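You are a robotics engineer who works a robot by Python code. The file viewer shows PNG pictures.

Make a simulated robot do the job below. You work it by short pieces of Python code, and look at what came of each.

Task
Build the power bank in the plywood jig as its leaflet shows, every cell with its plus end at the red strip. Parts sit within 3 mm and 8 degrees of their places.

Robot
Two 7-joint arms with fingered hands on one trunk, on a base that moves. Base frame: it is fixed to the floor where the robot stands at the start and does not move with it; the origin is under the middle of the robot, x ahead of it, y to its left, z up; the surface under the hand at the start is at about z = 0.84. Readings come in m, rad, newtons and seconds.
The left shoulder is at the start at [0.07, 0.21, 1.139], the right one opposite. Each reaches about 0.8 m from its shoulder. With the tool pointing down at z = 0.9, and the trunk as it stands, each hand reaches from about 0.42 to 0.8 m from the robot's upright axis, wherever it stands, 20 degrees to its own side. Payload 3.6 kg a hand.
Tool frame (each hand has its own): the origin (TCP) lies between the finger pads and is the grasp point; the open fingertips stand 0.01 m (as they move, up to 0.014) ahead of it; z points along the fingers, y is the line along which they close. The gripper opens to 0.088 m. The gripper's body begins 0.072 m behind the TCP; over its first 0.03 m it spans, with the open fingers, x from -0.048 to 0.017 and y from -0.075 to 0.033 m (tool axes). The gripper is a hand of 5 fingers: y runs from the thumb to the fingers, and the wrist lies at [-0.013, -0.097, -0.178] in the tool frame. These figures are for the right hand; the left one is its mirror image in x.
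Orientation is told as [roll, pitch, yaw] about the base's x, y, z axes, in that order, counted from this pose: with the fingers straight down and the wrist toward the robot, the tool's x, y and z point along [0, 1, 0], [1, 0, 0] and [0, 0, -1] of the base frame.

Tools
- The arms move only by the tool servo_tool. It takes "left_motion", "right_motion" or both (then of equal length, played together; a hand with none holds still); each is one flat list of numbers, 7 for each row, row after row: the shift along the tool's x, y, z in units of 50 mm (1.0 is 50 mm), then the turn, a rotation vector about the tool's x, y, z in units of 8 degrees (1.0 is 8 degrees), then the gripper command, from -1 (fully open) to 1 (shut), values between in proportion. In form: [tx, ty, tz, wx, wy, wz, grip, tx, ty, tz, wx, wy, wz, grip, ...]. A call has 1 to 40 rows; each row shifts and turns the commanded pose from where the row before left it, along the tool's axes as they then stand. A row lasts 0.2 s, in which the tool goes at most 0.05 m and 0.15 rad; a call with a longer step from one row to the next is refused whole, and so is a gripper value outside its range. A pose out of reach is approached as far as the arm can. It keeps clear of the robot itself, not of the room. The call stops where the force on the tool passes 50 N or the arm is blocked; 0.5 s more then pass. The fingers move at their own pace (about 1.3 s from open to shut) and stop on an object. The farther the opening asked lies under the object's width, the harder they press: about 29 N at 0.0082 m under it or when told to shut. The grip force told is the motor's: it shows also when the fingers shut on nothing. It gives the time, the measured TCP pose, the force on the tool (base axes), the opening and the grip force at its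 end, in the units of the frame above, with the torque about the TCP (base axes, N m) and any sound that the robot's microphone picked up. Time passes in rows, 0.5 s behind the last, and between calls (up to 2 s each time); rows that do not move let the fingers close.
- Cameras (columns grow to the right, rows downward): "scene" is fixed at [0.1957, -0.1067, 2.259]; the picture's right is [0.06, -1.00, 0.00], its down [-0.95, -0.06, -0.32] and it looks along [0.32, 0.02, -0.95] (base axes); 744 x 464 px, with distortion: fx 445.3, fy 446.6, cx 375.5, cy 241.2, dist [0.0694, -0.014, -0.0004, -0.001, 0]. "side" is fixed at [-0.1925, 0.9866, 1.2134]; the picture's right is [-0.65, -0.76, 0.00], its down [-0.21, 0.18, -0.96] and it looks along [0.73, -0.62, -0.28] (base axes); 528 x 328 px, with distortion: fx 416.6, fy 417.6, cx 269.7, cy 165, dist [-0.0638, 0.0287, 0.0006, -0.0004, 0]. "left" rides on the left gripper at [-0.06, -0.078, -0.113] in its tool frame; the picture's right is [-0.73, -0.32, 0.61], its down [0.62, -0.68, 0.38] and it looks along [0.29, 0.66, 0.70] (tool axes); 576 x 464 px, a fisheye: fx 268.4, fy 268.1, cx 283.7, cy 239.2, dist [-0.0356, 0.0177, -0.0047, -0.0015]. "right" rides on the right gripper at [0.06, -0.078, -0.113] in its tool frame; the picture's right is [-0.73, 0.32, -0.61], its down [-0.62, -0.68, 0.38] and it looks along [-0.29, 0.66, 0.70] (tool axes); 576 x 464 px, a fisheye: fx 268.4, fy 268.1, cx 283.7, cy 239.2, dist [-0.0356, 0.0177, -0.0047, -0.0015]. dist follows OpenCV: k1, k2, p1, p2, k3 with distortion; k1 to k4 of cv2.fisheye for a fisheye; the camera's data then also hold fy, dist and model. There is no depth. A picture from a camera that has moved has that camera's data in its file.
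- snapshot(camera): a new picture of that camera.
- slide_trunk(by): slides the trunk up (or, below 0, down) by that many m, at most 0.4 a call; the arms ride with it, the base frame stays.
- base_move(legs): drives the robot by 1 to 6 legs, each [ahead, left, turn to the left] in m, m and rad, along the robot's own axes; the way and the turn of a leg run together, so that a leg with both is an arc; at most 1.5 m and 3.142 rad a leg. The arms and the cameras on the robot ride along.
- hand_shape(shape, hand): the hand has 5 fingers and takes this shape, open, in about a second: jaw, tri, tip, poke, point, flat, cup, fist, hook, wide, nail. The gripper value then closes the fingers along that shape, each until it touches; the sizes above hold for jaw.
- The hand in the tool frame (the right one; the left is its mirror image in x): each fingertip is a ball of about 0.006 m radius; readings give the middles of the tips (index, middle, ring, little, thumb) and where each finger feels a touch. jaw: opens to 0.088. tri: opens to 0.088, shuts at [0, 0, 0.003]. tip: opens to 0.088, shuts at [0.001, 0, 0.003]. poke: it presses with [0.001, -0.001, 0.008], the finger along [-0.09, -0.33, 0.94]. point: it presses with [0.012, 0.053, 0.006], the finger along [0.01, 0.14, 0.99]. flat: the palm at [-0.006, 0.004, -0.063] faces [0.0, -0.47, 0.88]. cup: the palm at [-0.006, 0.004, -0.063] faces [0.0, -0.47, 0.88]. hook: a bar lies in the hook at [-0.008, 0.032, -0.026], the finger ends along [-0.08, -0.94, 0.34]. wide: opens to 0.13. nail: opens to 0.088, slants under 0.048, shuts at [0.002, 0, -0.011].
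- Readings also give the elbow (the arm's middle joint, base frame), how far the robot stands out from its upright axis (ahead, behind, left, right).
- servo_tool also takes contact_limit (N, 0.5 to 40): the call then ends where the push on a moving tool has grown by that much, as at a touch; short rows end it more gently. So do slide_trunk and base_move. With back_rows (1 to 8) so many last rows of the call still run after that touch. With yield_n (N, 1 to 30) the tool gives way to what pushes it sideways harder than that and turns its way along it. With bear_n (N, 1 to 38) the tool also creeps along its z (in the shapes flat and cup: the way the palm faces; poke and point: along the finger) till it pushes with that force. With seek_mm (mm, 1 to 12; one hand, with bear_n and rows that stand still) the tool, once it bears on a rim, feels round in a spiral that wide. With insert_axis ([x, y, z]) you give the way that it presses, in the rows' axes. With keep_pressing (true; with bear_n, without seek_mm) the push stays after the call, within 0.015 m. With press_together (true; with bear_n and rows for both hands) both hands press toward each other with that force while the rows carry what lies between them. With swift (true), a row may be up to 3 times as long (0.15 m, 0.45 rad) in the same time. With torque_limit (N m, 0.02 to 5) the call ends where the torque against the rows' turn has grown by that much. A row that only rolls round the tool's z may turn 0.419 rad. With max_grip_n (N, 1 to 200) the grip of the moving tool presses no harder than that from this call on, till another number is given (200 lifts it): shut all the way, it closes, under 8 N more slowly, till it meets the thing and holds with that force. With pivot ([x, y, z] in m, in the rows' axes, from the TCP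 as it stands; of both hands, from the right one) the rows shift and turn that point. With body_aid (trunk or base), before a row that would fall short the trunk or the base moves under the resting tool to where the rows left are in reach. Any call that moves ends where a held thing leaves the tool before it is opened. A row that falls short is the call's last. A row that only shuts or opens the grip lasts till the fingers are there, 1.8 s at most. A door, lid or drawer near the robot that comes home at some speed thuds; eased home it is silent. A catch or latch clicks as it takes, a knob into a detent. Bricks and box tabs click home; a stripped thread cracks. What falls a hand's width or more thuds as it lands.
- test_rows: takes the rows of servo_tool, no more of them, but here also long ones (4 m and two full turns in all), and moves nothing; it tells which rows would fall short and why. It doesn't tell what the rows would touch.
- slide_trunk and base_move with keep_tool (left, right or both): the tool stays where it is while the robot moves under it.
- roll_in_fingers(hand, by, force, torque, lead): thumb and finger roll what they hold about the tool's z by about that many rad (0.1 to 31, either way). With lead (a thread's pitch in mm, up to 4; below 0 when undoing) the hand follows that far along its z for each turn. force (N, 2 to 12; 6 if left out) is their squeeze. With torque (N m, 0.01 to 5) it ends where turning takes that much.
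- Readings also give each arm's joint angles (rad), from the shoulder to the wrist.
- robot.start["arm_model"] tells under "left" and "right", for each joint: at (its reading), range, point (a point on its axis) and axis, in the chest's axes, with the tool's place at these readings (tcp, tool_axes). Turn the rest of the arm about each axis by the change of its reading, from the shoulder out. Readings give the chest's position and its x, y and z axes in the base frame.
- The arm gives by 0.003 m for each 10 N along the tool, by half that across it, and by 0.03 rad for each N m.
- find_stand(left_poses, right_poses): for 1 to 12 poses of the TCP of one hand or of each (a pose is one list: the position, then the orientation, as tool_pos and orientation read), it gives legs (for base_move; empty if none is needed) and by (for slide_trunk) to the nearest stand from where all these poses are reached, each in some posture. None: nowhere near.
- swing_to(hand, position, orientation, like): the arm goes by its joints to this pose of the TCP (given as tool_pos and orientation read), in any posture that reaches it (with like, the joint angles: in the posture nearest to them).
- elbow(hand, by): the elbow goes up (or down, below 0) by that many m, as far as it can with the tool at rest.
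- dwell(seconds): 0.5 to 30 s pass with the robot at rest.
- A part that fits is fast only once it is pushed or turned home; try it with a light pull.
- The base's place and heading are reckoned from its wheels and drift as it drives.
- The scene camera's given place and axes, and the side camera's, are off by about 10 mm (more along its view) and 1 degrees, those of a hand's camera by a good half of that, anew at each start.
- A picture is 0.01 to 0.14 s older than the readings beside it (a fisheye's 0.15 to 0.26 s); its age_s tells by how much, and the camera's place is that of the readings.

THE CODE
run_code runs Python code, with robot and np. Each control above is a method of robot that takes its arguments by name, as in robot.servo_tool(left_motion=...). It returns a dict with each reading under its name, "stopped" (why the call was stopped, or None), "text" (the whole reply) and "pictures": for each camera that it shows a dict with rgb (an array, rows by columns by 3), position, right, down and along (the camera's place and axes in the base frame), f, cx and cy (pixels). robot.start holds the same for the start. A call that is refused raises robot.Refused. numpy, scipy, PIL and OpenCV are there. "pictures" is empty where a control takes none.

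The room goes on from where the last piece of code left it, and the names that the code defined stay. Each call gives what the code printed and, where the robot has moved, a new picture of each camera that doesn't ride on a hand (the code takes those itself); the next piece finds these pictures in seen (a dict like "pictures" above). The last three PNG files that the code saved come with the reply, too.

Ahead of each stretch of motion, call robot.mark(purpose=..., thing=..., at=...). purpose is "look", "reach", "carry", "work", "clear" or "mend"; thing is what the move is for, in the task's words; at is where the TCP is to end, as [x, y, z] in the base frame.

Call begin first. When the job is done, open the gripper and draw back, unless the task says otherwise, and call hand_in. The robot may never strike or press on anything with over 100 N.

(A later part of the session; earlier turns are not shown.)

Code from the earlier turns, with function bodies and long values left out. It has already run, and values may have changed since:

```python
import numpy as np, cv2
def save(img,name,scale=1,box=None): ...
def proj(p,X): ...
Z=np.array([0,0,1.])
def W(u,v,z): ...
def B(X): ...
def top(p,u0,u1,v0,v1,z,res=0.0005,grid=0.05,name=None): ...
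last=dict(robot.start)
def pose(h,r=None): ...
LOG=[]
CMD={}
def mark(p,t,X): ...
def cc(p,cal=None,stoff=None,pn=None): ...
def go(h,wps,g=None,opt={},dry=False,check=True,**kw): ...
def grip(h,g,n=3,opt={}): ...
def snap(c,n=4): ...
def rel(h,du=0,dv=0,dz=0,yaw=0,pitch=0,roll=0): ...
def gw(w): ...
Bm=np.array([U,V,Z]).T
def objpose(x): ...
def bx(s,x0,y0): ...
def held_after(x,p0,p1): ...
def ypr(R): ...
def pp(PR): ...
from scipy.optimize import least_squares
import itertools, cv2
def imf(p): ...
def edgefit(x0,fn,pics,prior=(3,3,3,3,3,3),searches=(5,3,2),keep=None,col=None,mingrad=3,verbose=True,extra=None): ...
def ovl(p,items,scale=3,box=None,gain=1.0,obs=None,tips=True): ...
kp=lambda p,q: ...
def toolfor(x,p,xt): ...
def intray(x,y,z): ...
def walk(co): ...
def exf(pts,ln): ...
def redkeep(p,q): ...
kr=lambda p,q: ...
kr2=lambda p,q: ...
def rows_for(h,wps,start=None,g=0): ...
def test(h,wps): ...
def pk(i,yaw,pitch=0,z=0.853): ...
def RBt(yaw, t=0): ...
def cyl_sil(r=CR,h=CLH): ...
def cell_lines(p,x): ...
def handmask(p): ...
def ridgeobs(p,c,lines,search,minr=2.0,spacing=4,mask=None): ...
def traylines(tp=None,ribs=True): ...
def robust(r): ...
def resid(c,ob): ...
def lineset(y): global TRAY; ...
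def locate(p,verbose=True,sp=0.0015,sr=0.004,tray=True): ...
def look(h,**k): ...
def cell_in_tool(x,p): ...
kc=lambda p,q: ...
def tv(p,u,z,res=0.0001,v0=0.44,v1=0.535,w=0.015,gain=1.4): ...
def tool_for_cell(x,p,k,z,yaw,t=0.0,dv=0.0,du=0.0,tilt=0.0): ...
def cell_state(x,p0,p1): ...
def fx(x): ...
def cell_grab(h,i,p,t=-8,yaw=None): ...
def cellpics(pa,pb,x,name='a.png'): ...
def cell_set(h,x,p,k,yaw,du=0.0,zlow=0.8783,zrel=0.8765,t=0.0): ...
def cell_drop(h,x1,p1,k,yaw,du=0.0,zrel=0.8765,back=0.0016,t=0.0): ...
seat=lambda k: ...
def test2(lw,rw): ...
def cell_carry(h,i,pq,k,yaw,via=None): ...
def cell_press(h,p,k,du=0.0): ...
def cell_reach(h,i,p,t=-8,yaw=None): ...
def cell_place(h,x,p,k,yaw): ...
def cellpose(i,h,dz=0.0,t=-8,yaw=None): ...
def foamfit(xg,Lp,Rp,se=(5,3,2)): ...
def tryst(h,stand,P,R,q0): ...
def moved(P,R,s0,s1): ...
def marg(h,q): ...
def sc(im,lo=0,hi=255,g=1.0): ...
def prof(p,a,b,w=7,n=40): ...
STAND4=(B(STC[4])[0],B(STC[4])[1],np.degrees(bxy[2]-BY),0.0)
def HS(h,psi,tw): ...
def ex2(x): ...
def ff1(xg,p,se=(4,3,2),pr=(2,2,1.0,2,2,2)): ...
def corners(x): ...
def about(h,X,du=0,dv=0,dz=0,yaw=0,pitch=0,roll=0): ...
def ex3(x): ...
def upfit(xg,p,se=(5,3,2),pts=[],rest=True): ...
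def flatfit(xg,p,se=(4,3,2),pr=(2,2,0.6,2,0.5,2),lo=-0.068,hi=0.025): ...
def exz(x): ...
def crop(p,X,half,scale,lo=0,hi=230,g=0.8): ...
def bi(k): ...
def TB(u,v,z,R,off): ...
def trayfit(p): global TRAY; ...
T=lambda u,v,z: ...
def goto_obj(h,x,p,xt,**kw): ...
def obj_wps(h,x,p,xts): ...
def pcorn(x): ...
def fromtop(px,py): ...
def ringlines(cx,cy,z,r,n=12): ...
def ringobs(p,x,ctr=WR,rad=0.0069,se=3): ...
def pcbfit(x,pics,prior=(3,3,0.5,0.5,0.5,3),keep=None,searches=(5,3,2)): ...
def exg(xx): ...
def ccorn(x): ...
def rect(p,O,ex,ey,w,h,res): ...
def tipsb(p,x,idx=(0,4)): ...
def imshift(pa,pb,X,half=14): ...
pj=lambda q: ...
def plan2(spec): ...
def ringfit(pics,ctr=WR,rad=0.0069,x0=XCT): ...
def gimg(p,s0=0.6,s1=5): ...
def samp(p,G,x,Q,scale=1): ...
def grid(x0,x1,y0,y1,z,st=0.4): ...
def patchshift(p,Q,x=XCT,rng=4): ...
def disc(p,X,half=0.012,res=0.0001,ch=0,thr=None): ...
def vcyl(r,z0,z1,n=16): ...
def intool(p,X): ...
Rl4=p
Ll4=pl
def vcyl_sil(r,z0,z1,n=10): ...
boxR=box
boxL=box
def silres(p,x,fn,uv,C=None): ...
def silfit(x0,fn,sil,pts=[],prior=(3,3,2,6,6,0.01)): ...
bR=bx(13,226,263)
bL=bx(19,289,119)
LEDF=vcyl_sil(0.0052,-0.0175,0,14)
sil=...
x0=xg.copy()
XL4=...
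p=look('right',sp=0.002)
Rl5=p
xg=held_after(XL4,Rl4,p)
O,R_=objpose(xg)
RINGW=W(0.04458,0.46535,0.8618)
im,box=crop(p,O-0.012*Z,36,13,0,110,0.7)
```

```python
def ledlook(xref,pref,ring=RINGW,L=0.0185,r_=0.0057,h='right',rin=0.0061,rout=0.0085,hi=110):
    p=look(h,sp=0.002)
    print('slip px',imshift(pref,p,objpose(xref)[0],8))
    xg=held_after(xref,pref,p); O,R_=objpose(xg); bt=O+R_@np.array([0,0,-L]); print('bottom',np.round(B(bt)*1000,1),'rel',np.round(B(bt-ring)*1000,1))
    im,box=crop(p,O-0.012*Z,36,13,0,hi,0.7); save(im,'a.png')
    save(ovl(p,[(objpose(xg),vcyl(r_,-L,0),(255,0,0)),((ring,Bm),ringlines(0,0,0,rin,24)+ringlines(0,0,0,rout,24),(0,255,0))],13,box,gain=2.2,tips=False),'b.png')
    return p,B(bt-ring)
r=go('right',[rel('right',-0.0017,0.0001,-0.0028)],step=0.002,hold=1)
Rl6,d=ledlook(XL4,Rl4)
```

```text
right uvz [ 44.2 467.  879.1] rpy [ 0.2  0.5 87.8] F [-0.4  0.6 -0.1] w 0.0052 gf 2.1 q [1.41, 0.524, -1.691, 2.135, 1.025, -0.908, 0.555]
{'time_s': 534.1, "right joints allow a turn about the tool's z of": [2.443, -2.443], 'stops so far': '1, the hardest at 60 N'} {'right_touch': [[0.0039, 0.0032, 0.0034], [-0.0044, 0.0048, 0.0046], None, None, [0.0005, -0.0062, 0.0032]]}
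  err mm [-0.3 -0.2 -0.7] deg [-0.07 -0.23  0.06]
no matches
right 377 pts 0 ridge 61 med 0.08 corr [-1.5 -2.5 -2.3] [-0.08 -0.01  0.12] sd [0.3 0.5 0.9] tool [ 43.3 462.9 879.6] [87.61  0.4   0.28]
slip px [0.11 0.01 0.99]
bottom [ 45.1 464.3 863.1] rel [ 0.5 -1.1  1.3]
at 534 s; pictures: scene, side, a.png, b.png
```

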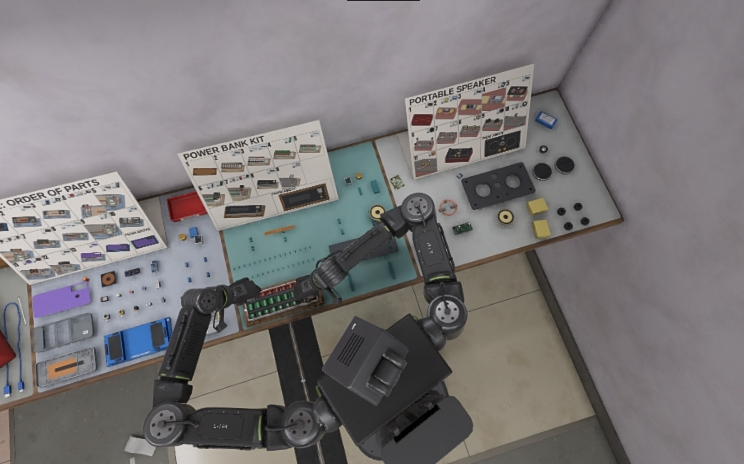

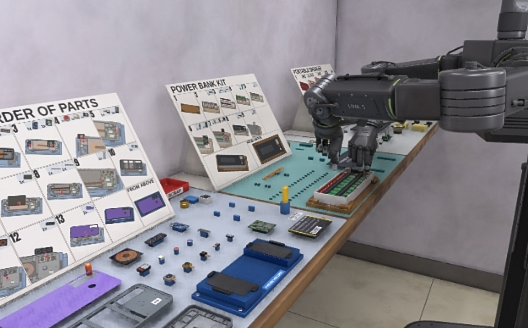

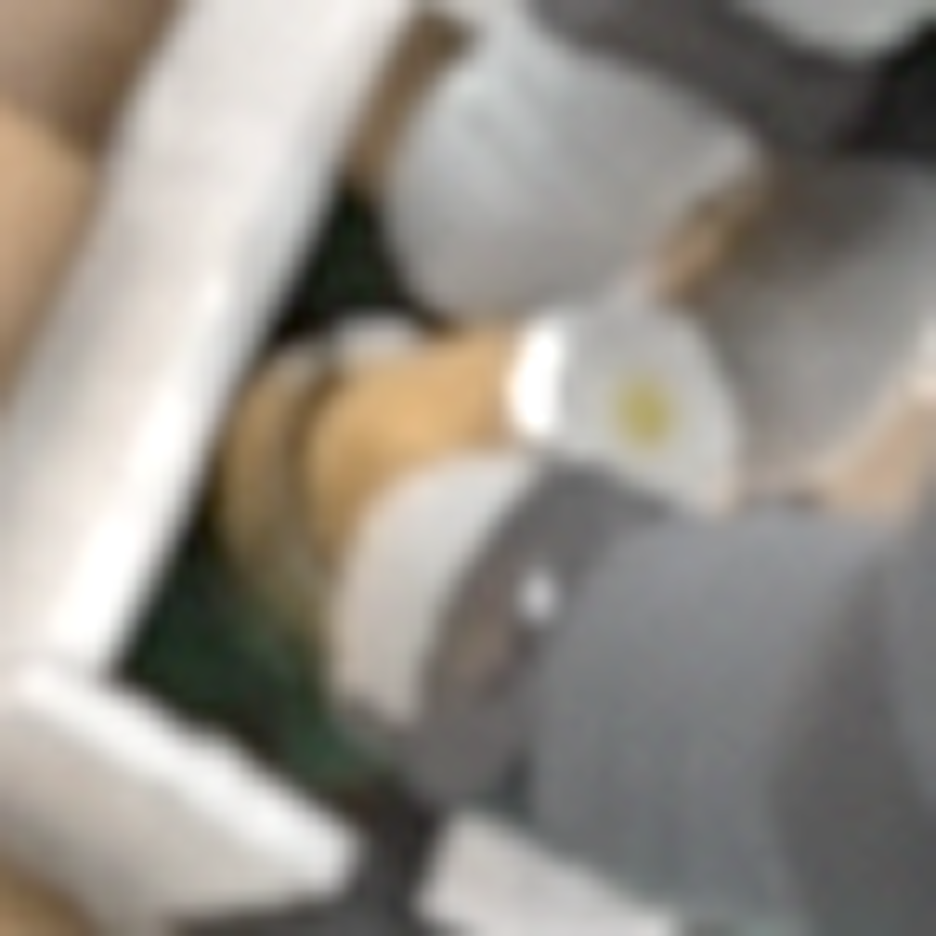

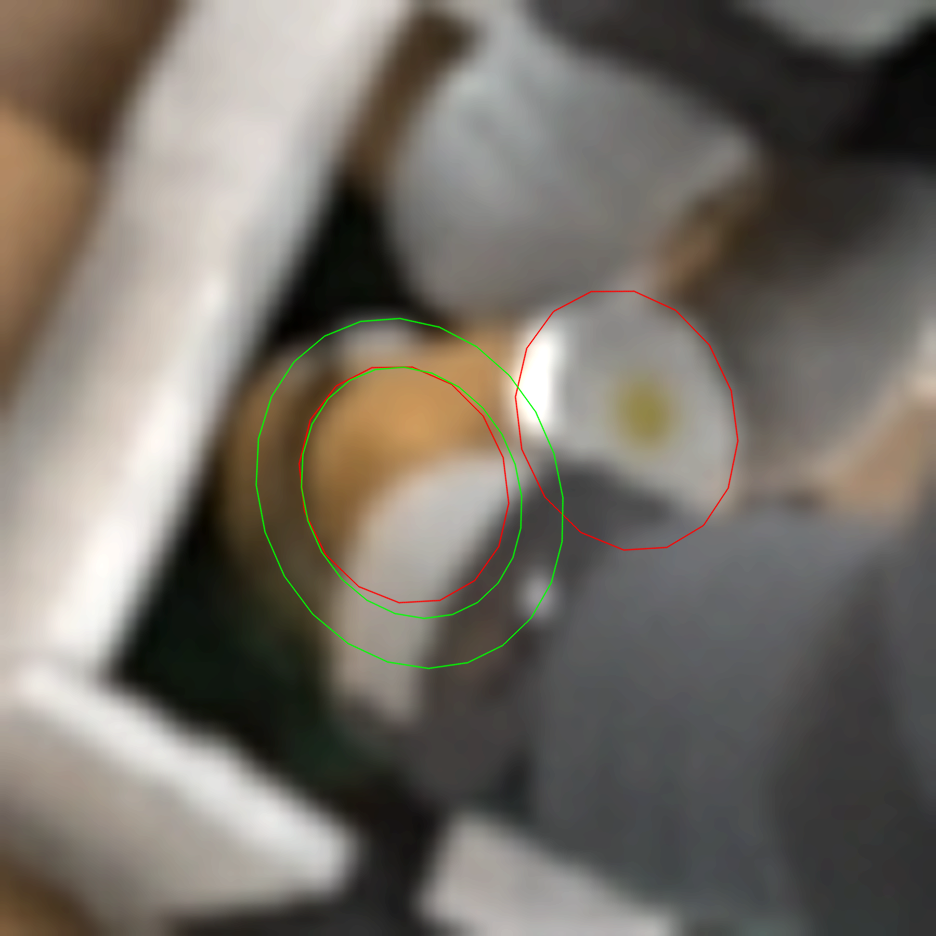

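```python
mark('work','LED',rel('right',0,0,-0.006)[0])
r=go('right',[rel('right',-0.0003,0.0007,-0.001),rel('right',-0.0003,0.0007,-0.0065)],step=0.002,blend=0.0005,opt=dict(contact_limit=4))
Rl7,d=ledlook(XL4,Rl4)
```

```text
STOPPED stopped in row 5 (right hand): the force on the tool changed by as much as was asked; the commanded pose now lies on the row's line, as far along as the tool got
right uvz [ 44.4 468.1 877.5] rpy [ 0.2  0.4 87.6] F [ 0.1 -0.9  2.5] w 0.0052 gf 3.0 q [1.403, 0.527, -1.693, 2.131, 1.019, -0.901, 0.55]
{'time_s': 535.7, "right joints allow a turn about the tool's z of": [2.443, -2.443], 'stops so far': '1, the hardest at 60 N', 'stopped in row 5 (right hand)': "the force on the tool changed by as much as was asked; the commanded pose now lies on the row's line, as far along as the tool got"} {'right_touch': [[0.0034, 0.0029, 0.0035], [-0.0059, 0.0092, 0.0034], None, None, [0.0001, -0.0074, 0.0033]]}
  err mm [0.2 0.2 4.2] deg [-0.06 -0.17 -0.11]
right 378 pts 1 ridge 61 med 0.06 corr [-0.7 -0.8 -1.4] [0.01 0.03 0.09] sd [0.3 0.4 0.8] tool [ 43.2 463.9 876.7] [87.6   0.31  0.18]
slip px [-0.19 -0.04  0.92]
bottom [ 45.  465.3 860.1] rel [ 0.4 -0.1 -1.7]
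at 536 s; pictures: scene, side, a.png, b.png
```

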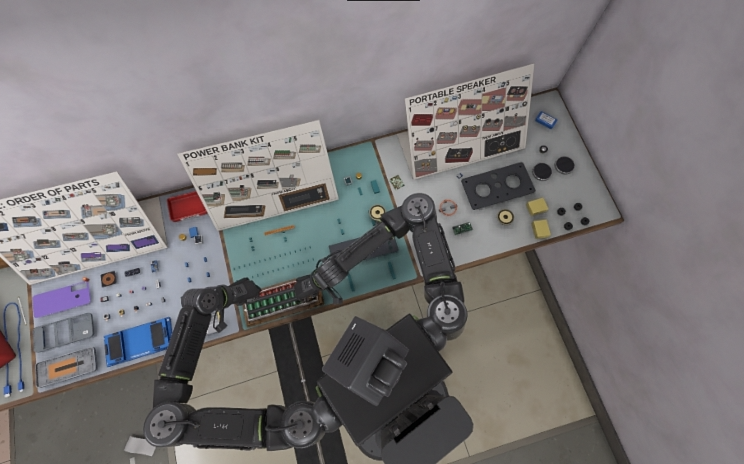

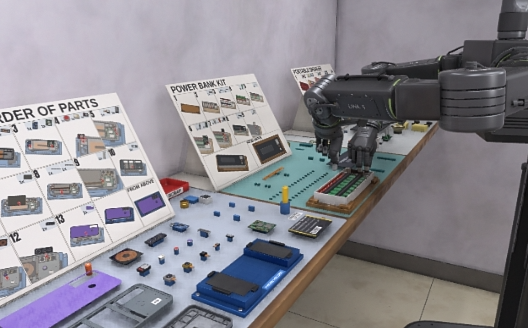

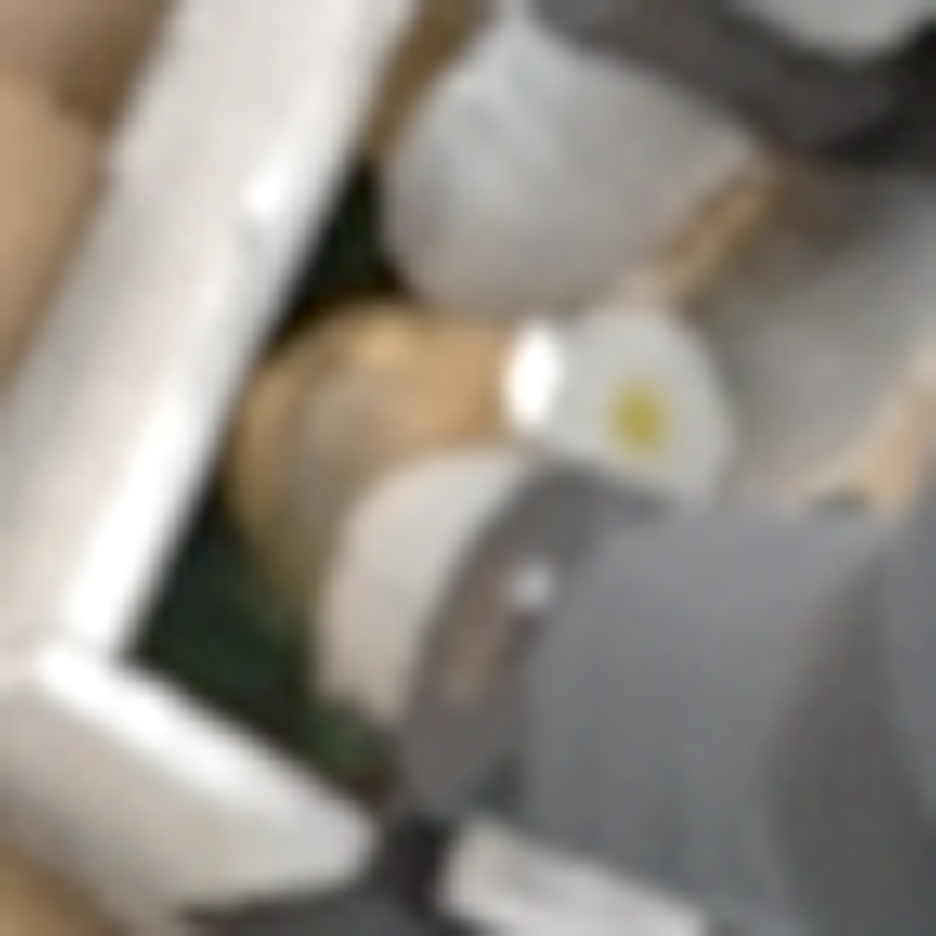

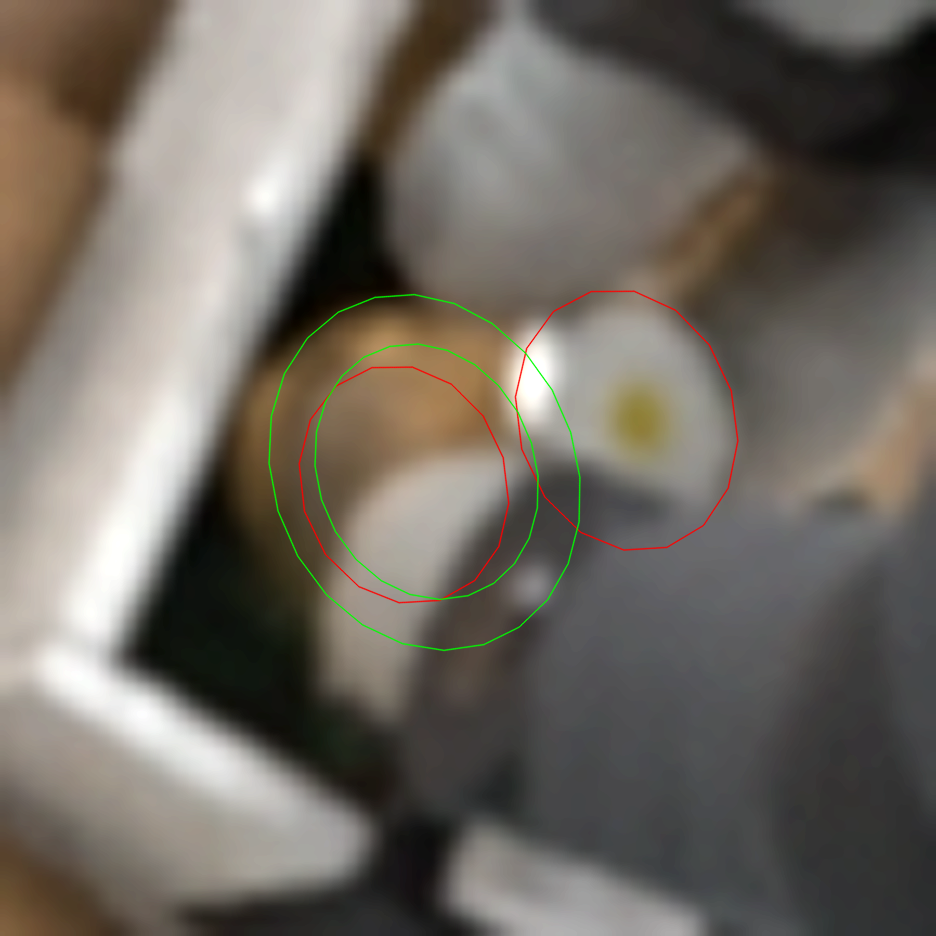

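```python
CMD['right']=pose('right')
mark('clear','LED',rel('right',0,0,0.02)[0])
r=go('right',[rel('right',0,0,0.0008)],g=gw(0.012),nmin=2,hold=1)
Rl8,d=ledlook(XL4,Rl4)
```

```text
right uvz [ 43.8 468.  879.2] rpy [ 0.2  0.4 87.6] F [-1.  -0.9  2.5] w 0.0128 gf 0.1 q [1.407, 0.527, -1.691, 2.131, 1.023, -0.904, 0.55]
{'time_s': 537.4, "right joints allow a turn about the tool's z of": [2.443, -2.443], 'stops so far': '1, the hardest at 60 N'} {'right_touch': [[0.0048, 0.0152, 0.0043], [-0.0076, 0.0154, 0.0057], None, None, [0.0004, -0.0186, 0.0054]]}
  err mm [-0.6 -0.1  0.9] deg [0. 0. 0.]
right 379 pts 1 ridge 63 med 0.07 corr [-2.  -0.8 -0.8] [0.05 0.01 0.11] sd [0.2 0.4 0.8] tool [ 42.6 464.2 877.8] [87.63  0.32  0.21]
slip px [-5.68  0.31  0.76]
bottom [ 44.4 465.6 861.2] rel [-0.2  0.2 -0.6]
at 537 s; pictures: scene, side, a.png, b.png
```

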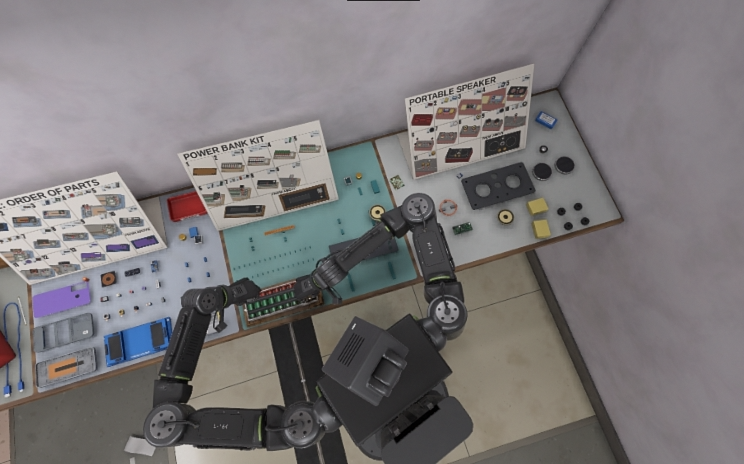

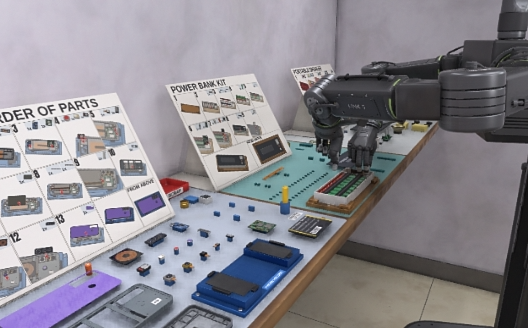

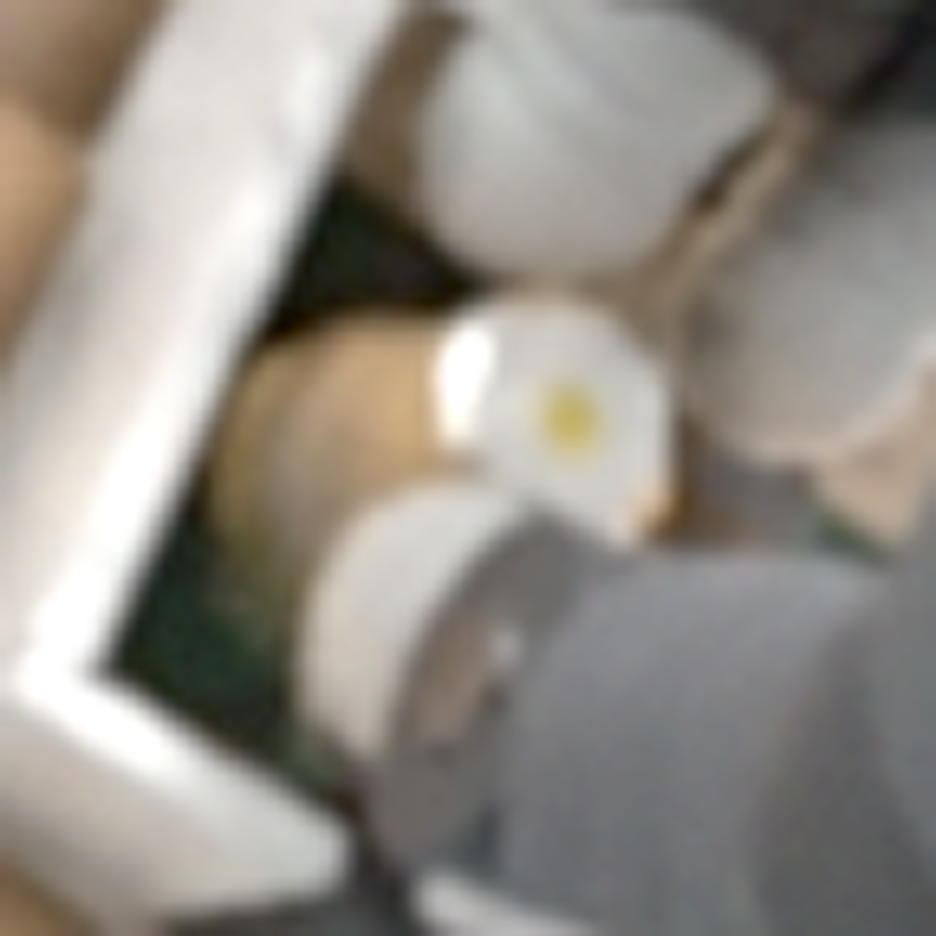

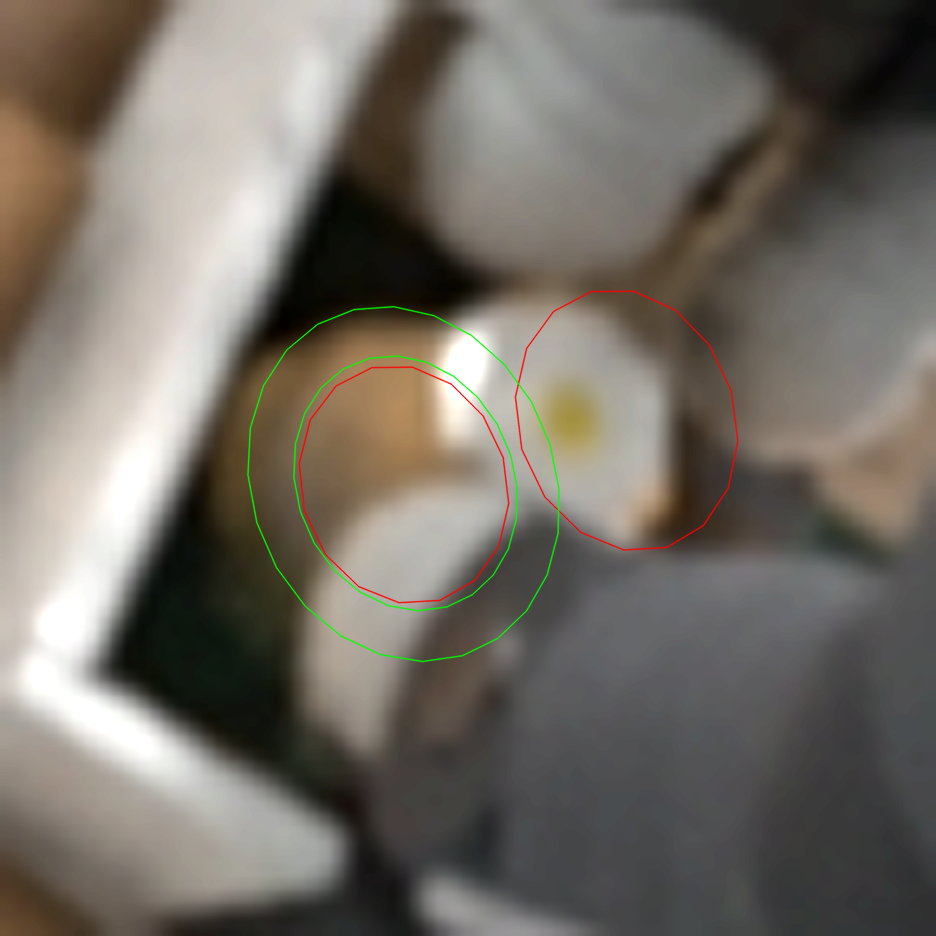

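```python
CMD['right']=pose('right')
r=go('right',[rel('right',0.0003,0,0.012)],step=0.006)
p=look('right',sp=0.002); Rl9=p
c,rad,_=disc(p,W(0.0446,0.4654,0.876)); print(B(c)*1000,rad,intool(p,c))
im,box=crop(p,c-0.008*Z,45,10,0,150,0.7); save(im,'a.png')
mark('work','LED',rel('right',0,0,-0.005)[0])
r=grip('right',1,1)
r=go('right',[rel('right',0,0,-0.010)],step=0.002,opt=dict(contact_limit=8))
p=look('right',sp=0.002); Rla=p
im,box=crop(p,c-0.008*Z,45,10,0,150,0.7); save(im,'b.png')
```

```text
right uvz [ 43.9 468.3 889.9] rpy [ 0.2  0.4 87.6] F [ 0.2 -0.3  0.2] w 0.0107 gf 0.0 q [1.428, 0.527, -1.674, 2.143, 1.054, -0.922, 0.55]
{'time_s': 538.9, "right joints allow a turn about the tool's z of": [2.443, -2.443], 'stops so far': '1, the hardest at 60 N'} {}
  err mm [-0.2  0.3 -1.3] deg [0. 0. 0.]
right 380 pts 1 ridge 67 med 0.08 corr [-1.7 -1.1 -1.6] [0.02 0.03 0.14] sd [0.2 0.4 0.8] tool [ 42.3 463.8 889.3] [87.63  0.37  0.29]
[ 47.03844378 463.37986845 876.        ] 0.006744602718806019 [ 0.1 -4.7 13.4]
right uvz [ 43.9 468.3 889.8] rpy [ 0.2  0.4 87.7] F [-0.3 -0.2  0.1] w 0.0 gf 2.5 q [1.428, 0.527, -1.674, 2.143, 1.054, -0.922, 0.55]
{'time_s': 540.0, "right joints allow a turn about the tool's z of": [2.443, -2.443], 'stops so far': '1, the hardest at 60 N'} {'left_mean force': [-0.04, 0.04, 0.2], 'right_mean force': [-0.17, -0.11, 0.1]}
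  tips [[0.0068, 0.0043, 0.0027], [-0.0065, 0.005, 0.0025], [-0.0214, -0.0057, -0.0495], [-0.0295, -0.0076, -0.0536], [0.0004, -0.0029, 0.0022]]
right uvz [ 45.6 468.  882.4] rpy [ 0.1  0.2 87.7] F [0.8 0.4 7.5] w 0.0 gf 2.4 q [1.412, 0.529, -1.681, 2.138, 1.033, -0.913, 0.548]
{'time_s': 541.5, "right joints allow a turn about the tool's z of": [2.443, -2.443], 'heard': 'snap', 'stops so far': '1, the hardest at 60 N'} {'right_touch': [None, [-0.0042, 0.0018, 0.0069], None, None, [-0.0007, -0.0027, 0.0073]]}
  err mm [ 1.5 -0.   1.2] deg [0.18 0.16 0.12]
right 381 pts 1 ridge 64 med 0.09 corr [-2.2 -0.5 -2.1] [-0.04  0.02  0.19] sd [0.2 0.4 0.8] tool [ 43.2 463.6 883.3] [87.64  0.29  0.16]
at 541 s; pictures: scene, side, a.png, b.png
```

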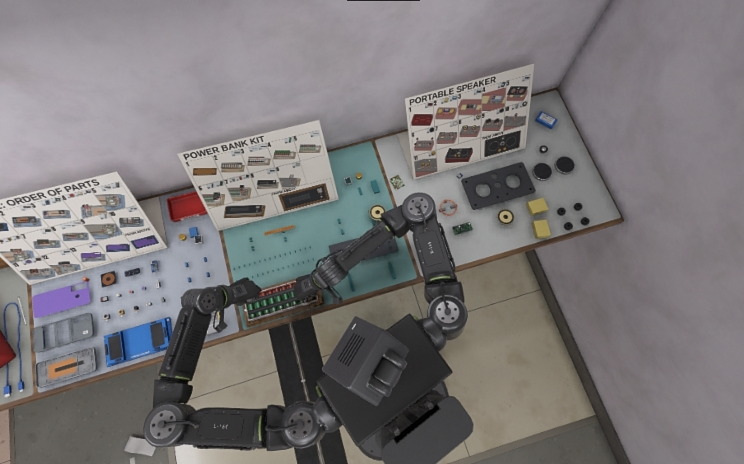

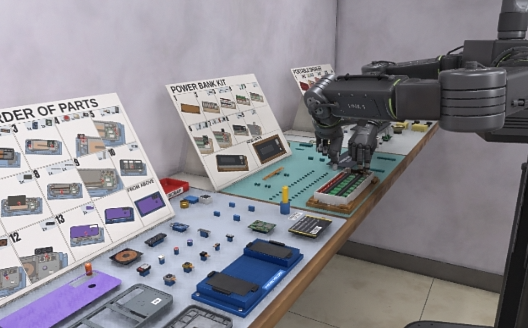

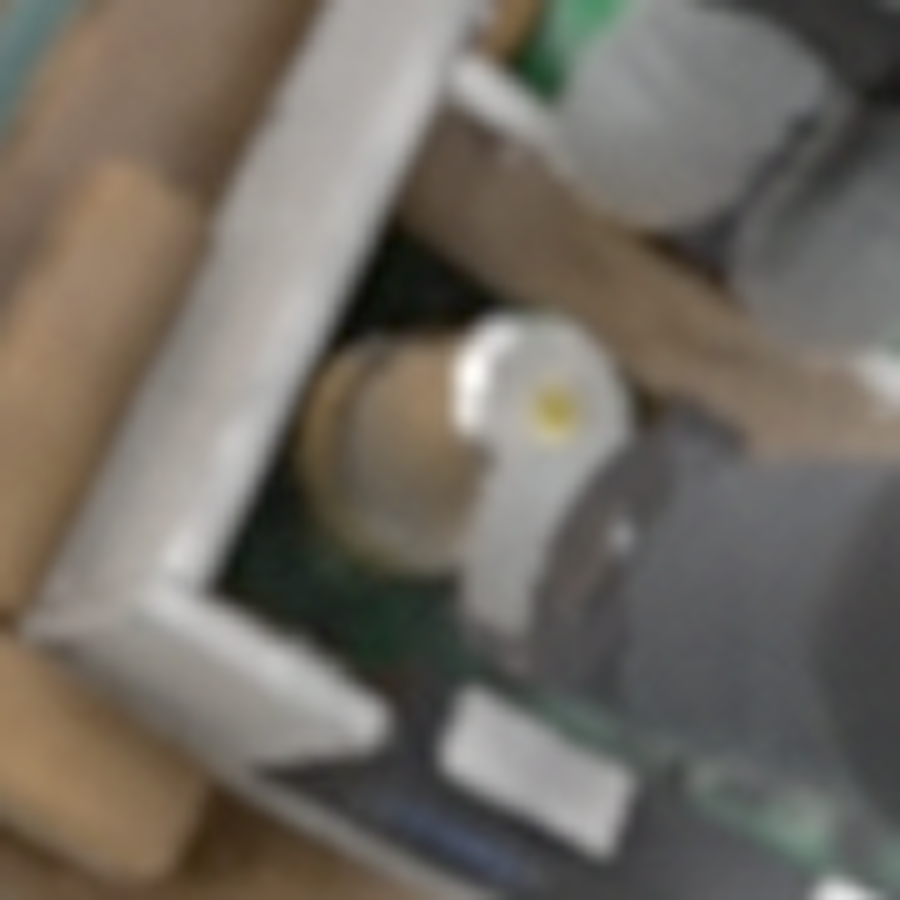

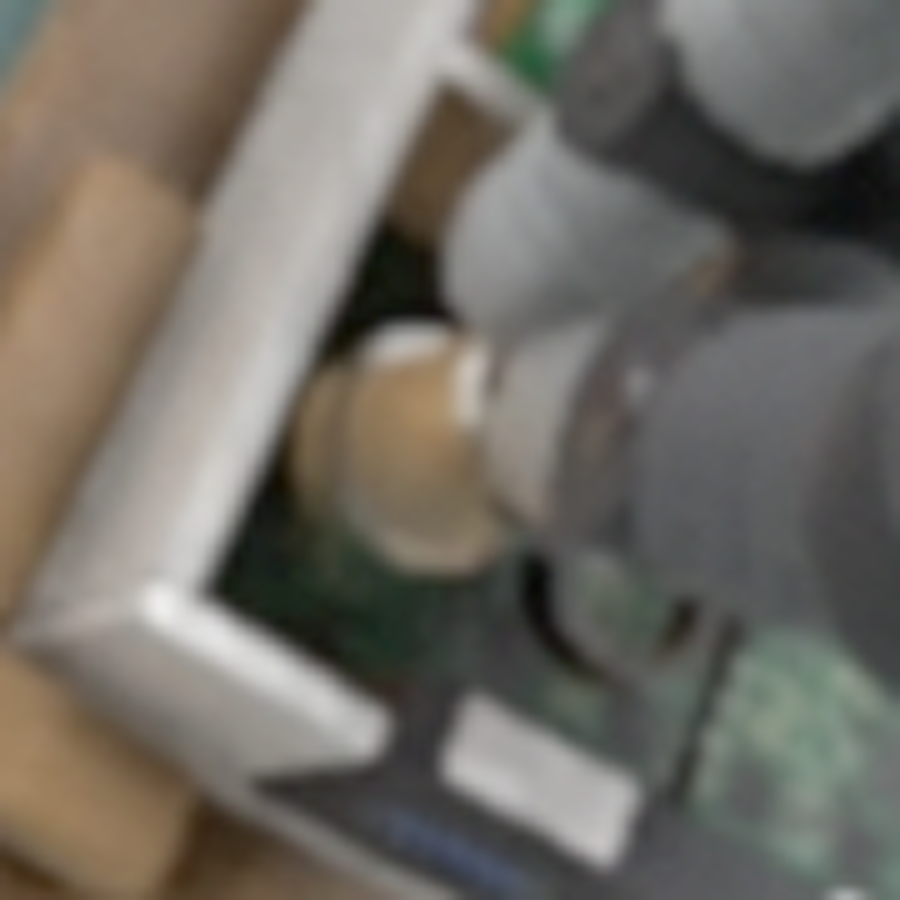

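```python
CMD['right']=pose('right')
mark('clear','LED',rel('right',0,0,0.025)[0])
r=go('right',[rel('right',0,0,0.028)],step=0.014)
p=look('right',sp=0.002); Rlb=p
im,box=crop(p,W(0.0446,0.483,0.866),60,7,0,170,0.7); save(im,'c.png')
byid={q['id']:q for q in LOG}
def views(Xl,n=8):
    cands=[]
    for q in LOG:
        c=cc(q); d=Xl-c['position']; uv=np.ravel(proj(c,Xl)); H,Wd=q['rgb'].shape[:2]
        if d@c['along']>0.3*np.linalg.norm(d) and 20<uv[0]<Wd-20 and 20<uv[1]<H-20: cands.append((round(float(np.linalg.norm(d))/c['f']*1000,2),q['id'],q['cam'],np.round(uv).tolist(),np.round(B(-d)*1000).tolist()))
    cands.sort(); return cands[:n]
for nm,X_ in (('a.png',W(-0.612,0.728,0.85)),('b.png',W(-0.260,0.770,0.85))):
    cs=views(X_,8)
    for c_ in cs: print(c_)
    ims=[cv2.resize(crop(byid[c_[1]],X_,36,5,0,230)[0],(360,360)) for c_ in cs]
    save(np.vstack([np.hstack(ims[:4]),np.hstack(ims[4:8])]),nm)
```

```text
right uvz [ 45.4 467.9 908.3] rpy [ 0.2  0.3 87.7] F [-0.2  0.2  0.2] w 0.0 gf 2.3 q [1.459, 0.532, -1.642, 2.159, 1.105, -0.946, 0.543]
{'time_s': 542.4, "right joints allow a turn about the tool's z of": [2.443, -2.269], 'stops so far': '1, the hardest at 60 N'} {}
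  err mm [-0.3 -0.1 -2.1] deg [-0.12 -0.05 -0.06]
no matches
right 382 pts 0 ridge 74 med 0.1 corr [-1.  -2.  -2.7] [-0.12 -0.03  0.09] sd [0.2 0.4 0.9] tool [ 42.9 463.5 906.6] [87.58  0.44  0.22]
(1.67, 187, 'left', [102.0, 341.0], [413.0, -140.0, 107.0])
(1.67, 188, 'left', [102.0, 340.0], [413.0, -140.0, 106.0])
(1.71, 186, 'left', [116.0, 345.0], [415.0, -140.0, 133.0])
(1.71, 189, 'left', [124.0, 346.0], [413.0, -140.0, 145.0])
(1.86, 3, 'side', [92.0, 267.0], [-383.0, -570.0, 361.0])
(1.86, 7, 'side', [92.0, 267.0], [-383.0, -570.0, 361.0])
(1.86, 12, 'side', [92.0, 267.0], [-383.0, -570.0, 361.0])
(1.86, 28, 'side', [92.0, 267.0], [-383.0, -570.0, 361.0])
(0.82, 187, 'left', [257.0, 159.0], [61.0, -182.0, 107.0])
(0.82, 188, 'left', [257.0, 159.0], [61.0, -182.0, 106.0])
(0.87, 186, 'left', [275.0, 177.0], [63.0, -182.0, 133.0])
(0.9, 189, 'left', [287.0, 183.0], [61.0, -182.0, 145.0])
(1.03, 185, 'left', [293.0, 221.0], [89.0, -180.0, 189.0])
(1.09, 4, 'right', [22.0, 149.0], [178.0, -80.0, 218.0])
(1.29, 139, 'left', [457.0, 28.0], [225.0, -215.0, 149.0])
(1.3, 134, 'left', [459.0, 30.0], [226.0, -217.0, 153.0])
at 542 s; pictures: scene, side, c.png, a.png, b.png
```

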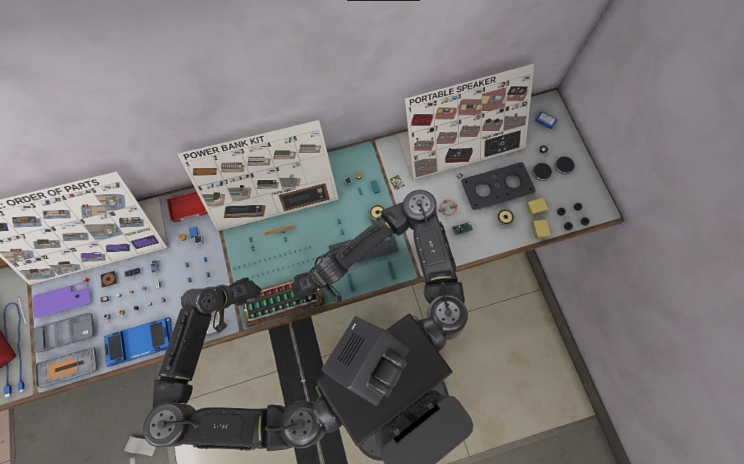

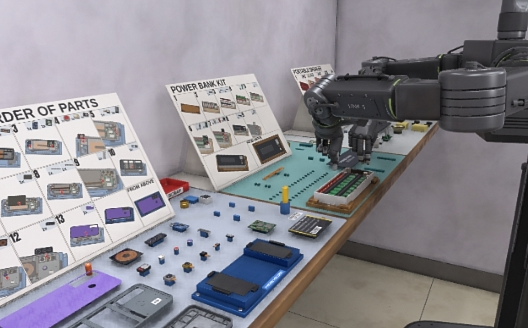

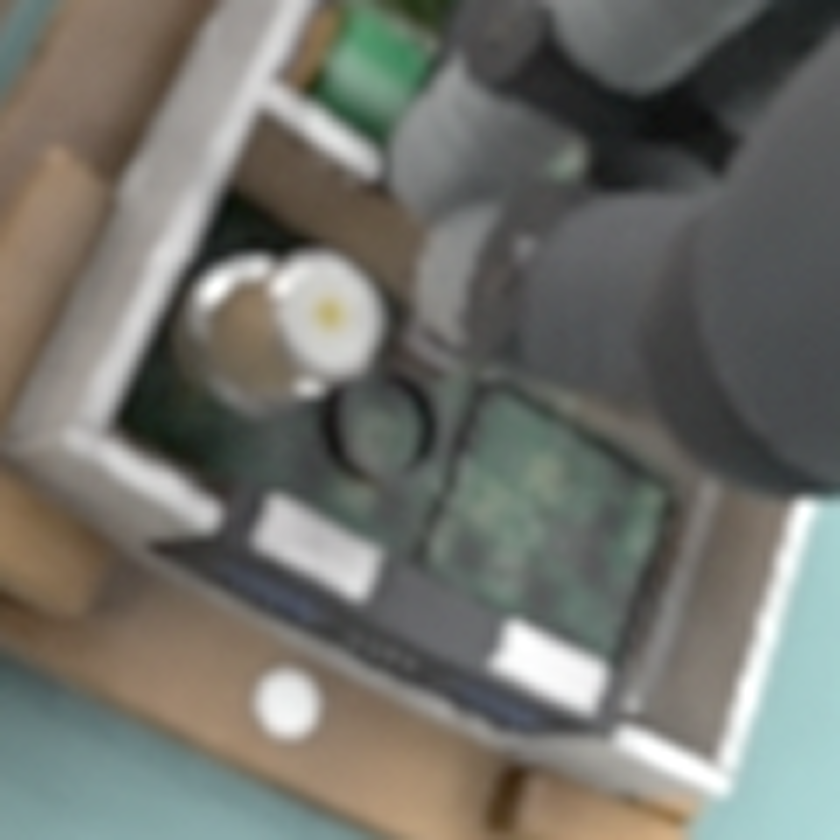

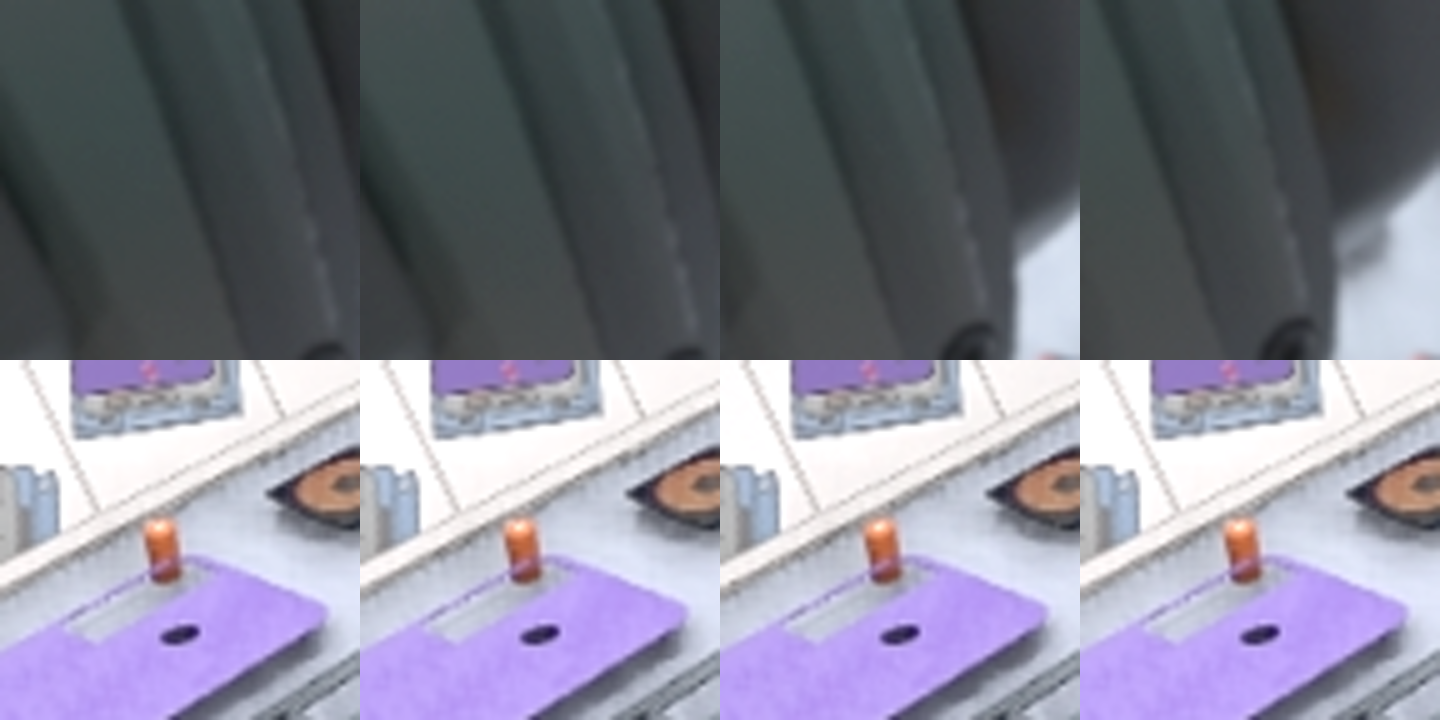

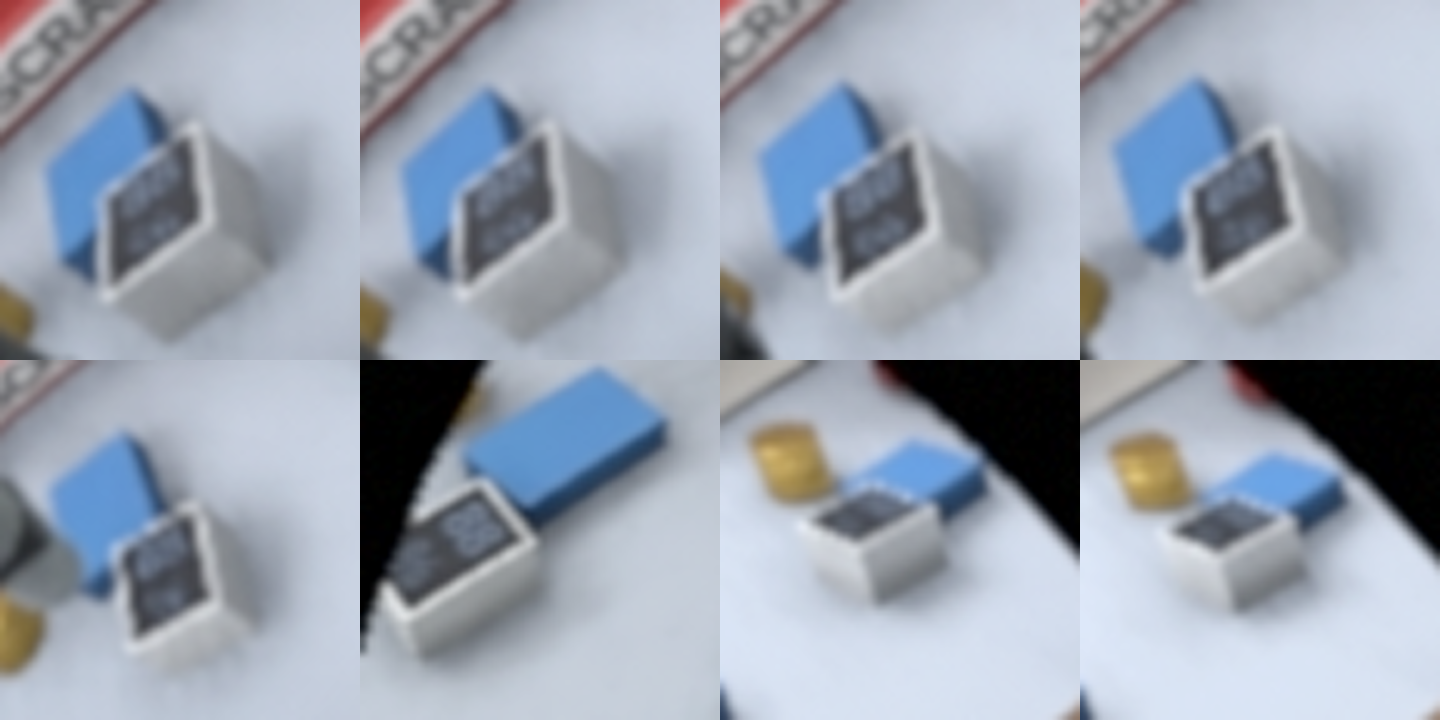

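```python
ps=snap('scene',8); pd_=snap('side',8)
im1=top(cc(ps),-0.80,-0.15,0.55,0.90,0.848,0.0005,0.05)
im,box=crop(pd_,W(-0.612,0.728,0.85),50,7,0,255,1.0); print(box)
im2,box2=crop(ps,W(-0.612,0.728,0.85),35,10,0,255,1.0); print(box2)
save(im1,'a.png'); save(np.hstack([im,im2]),'b.png')
print(STAND4,last['robot x, y, heading'])
```

```text
(np.int64(42), np.int64(217), np.int64(142), np.int64(317))
(np.int64(53), np.int64(243), np.int64(123), np.int64(313))
(np.float64(0.2119082241088537), np.float64(0.12229862859015156), np.float64(18.9038342893829), 0.0) [0.1874, -0.1573, 0.679]
at 542 s; pictures: a.png, b.png
```

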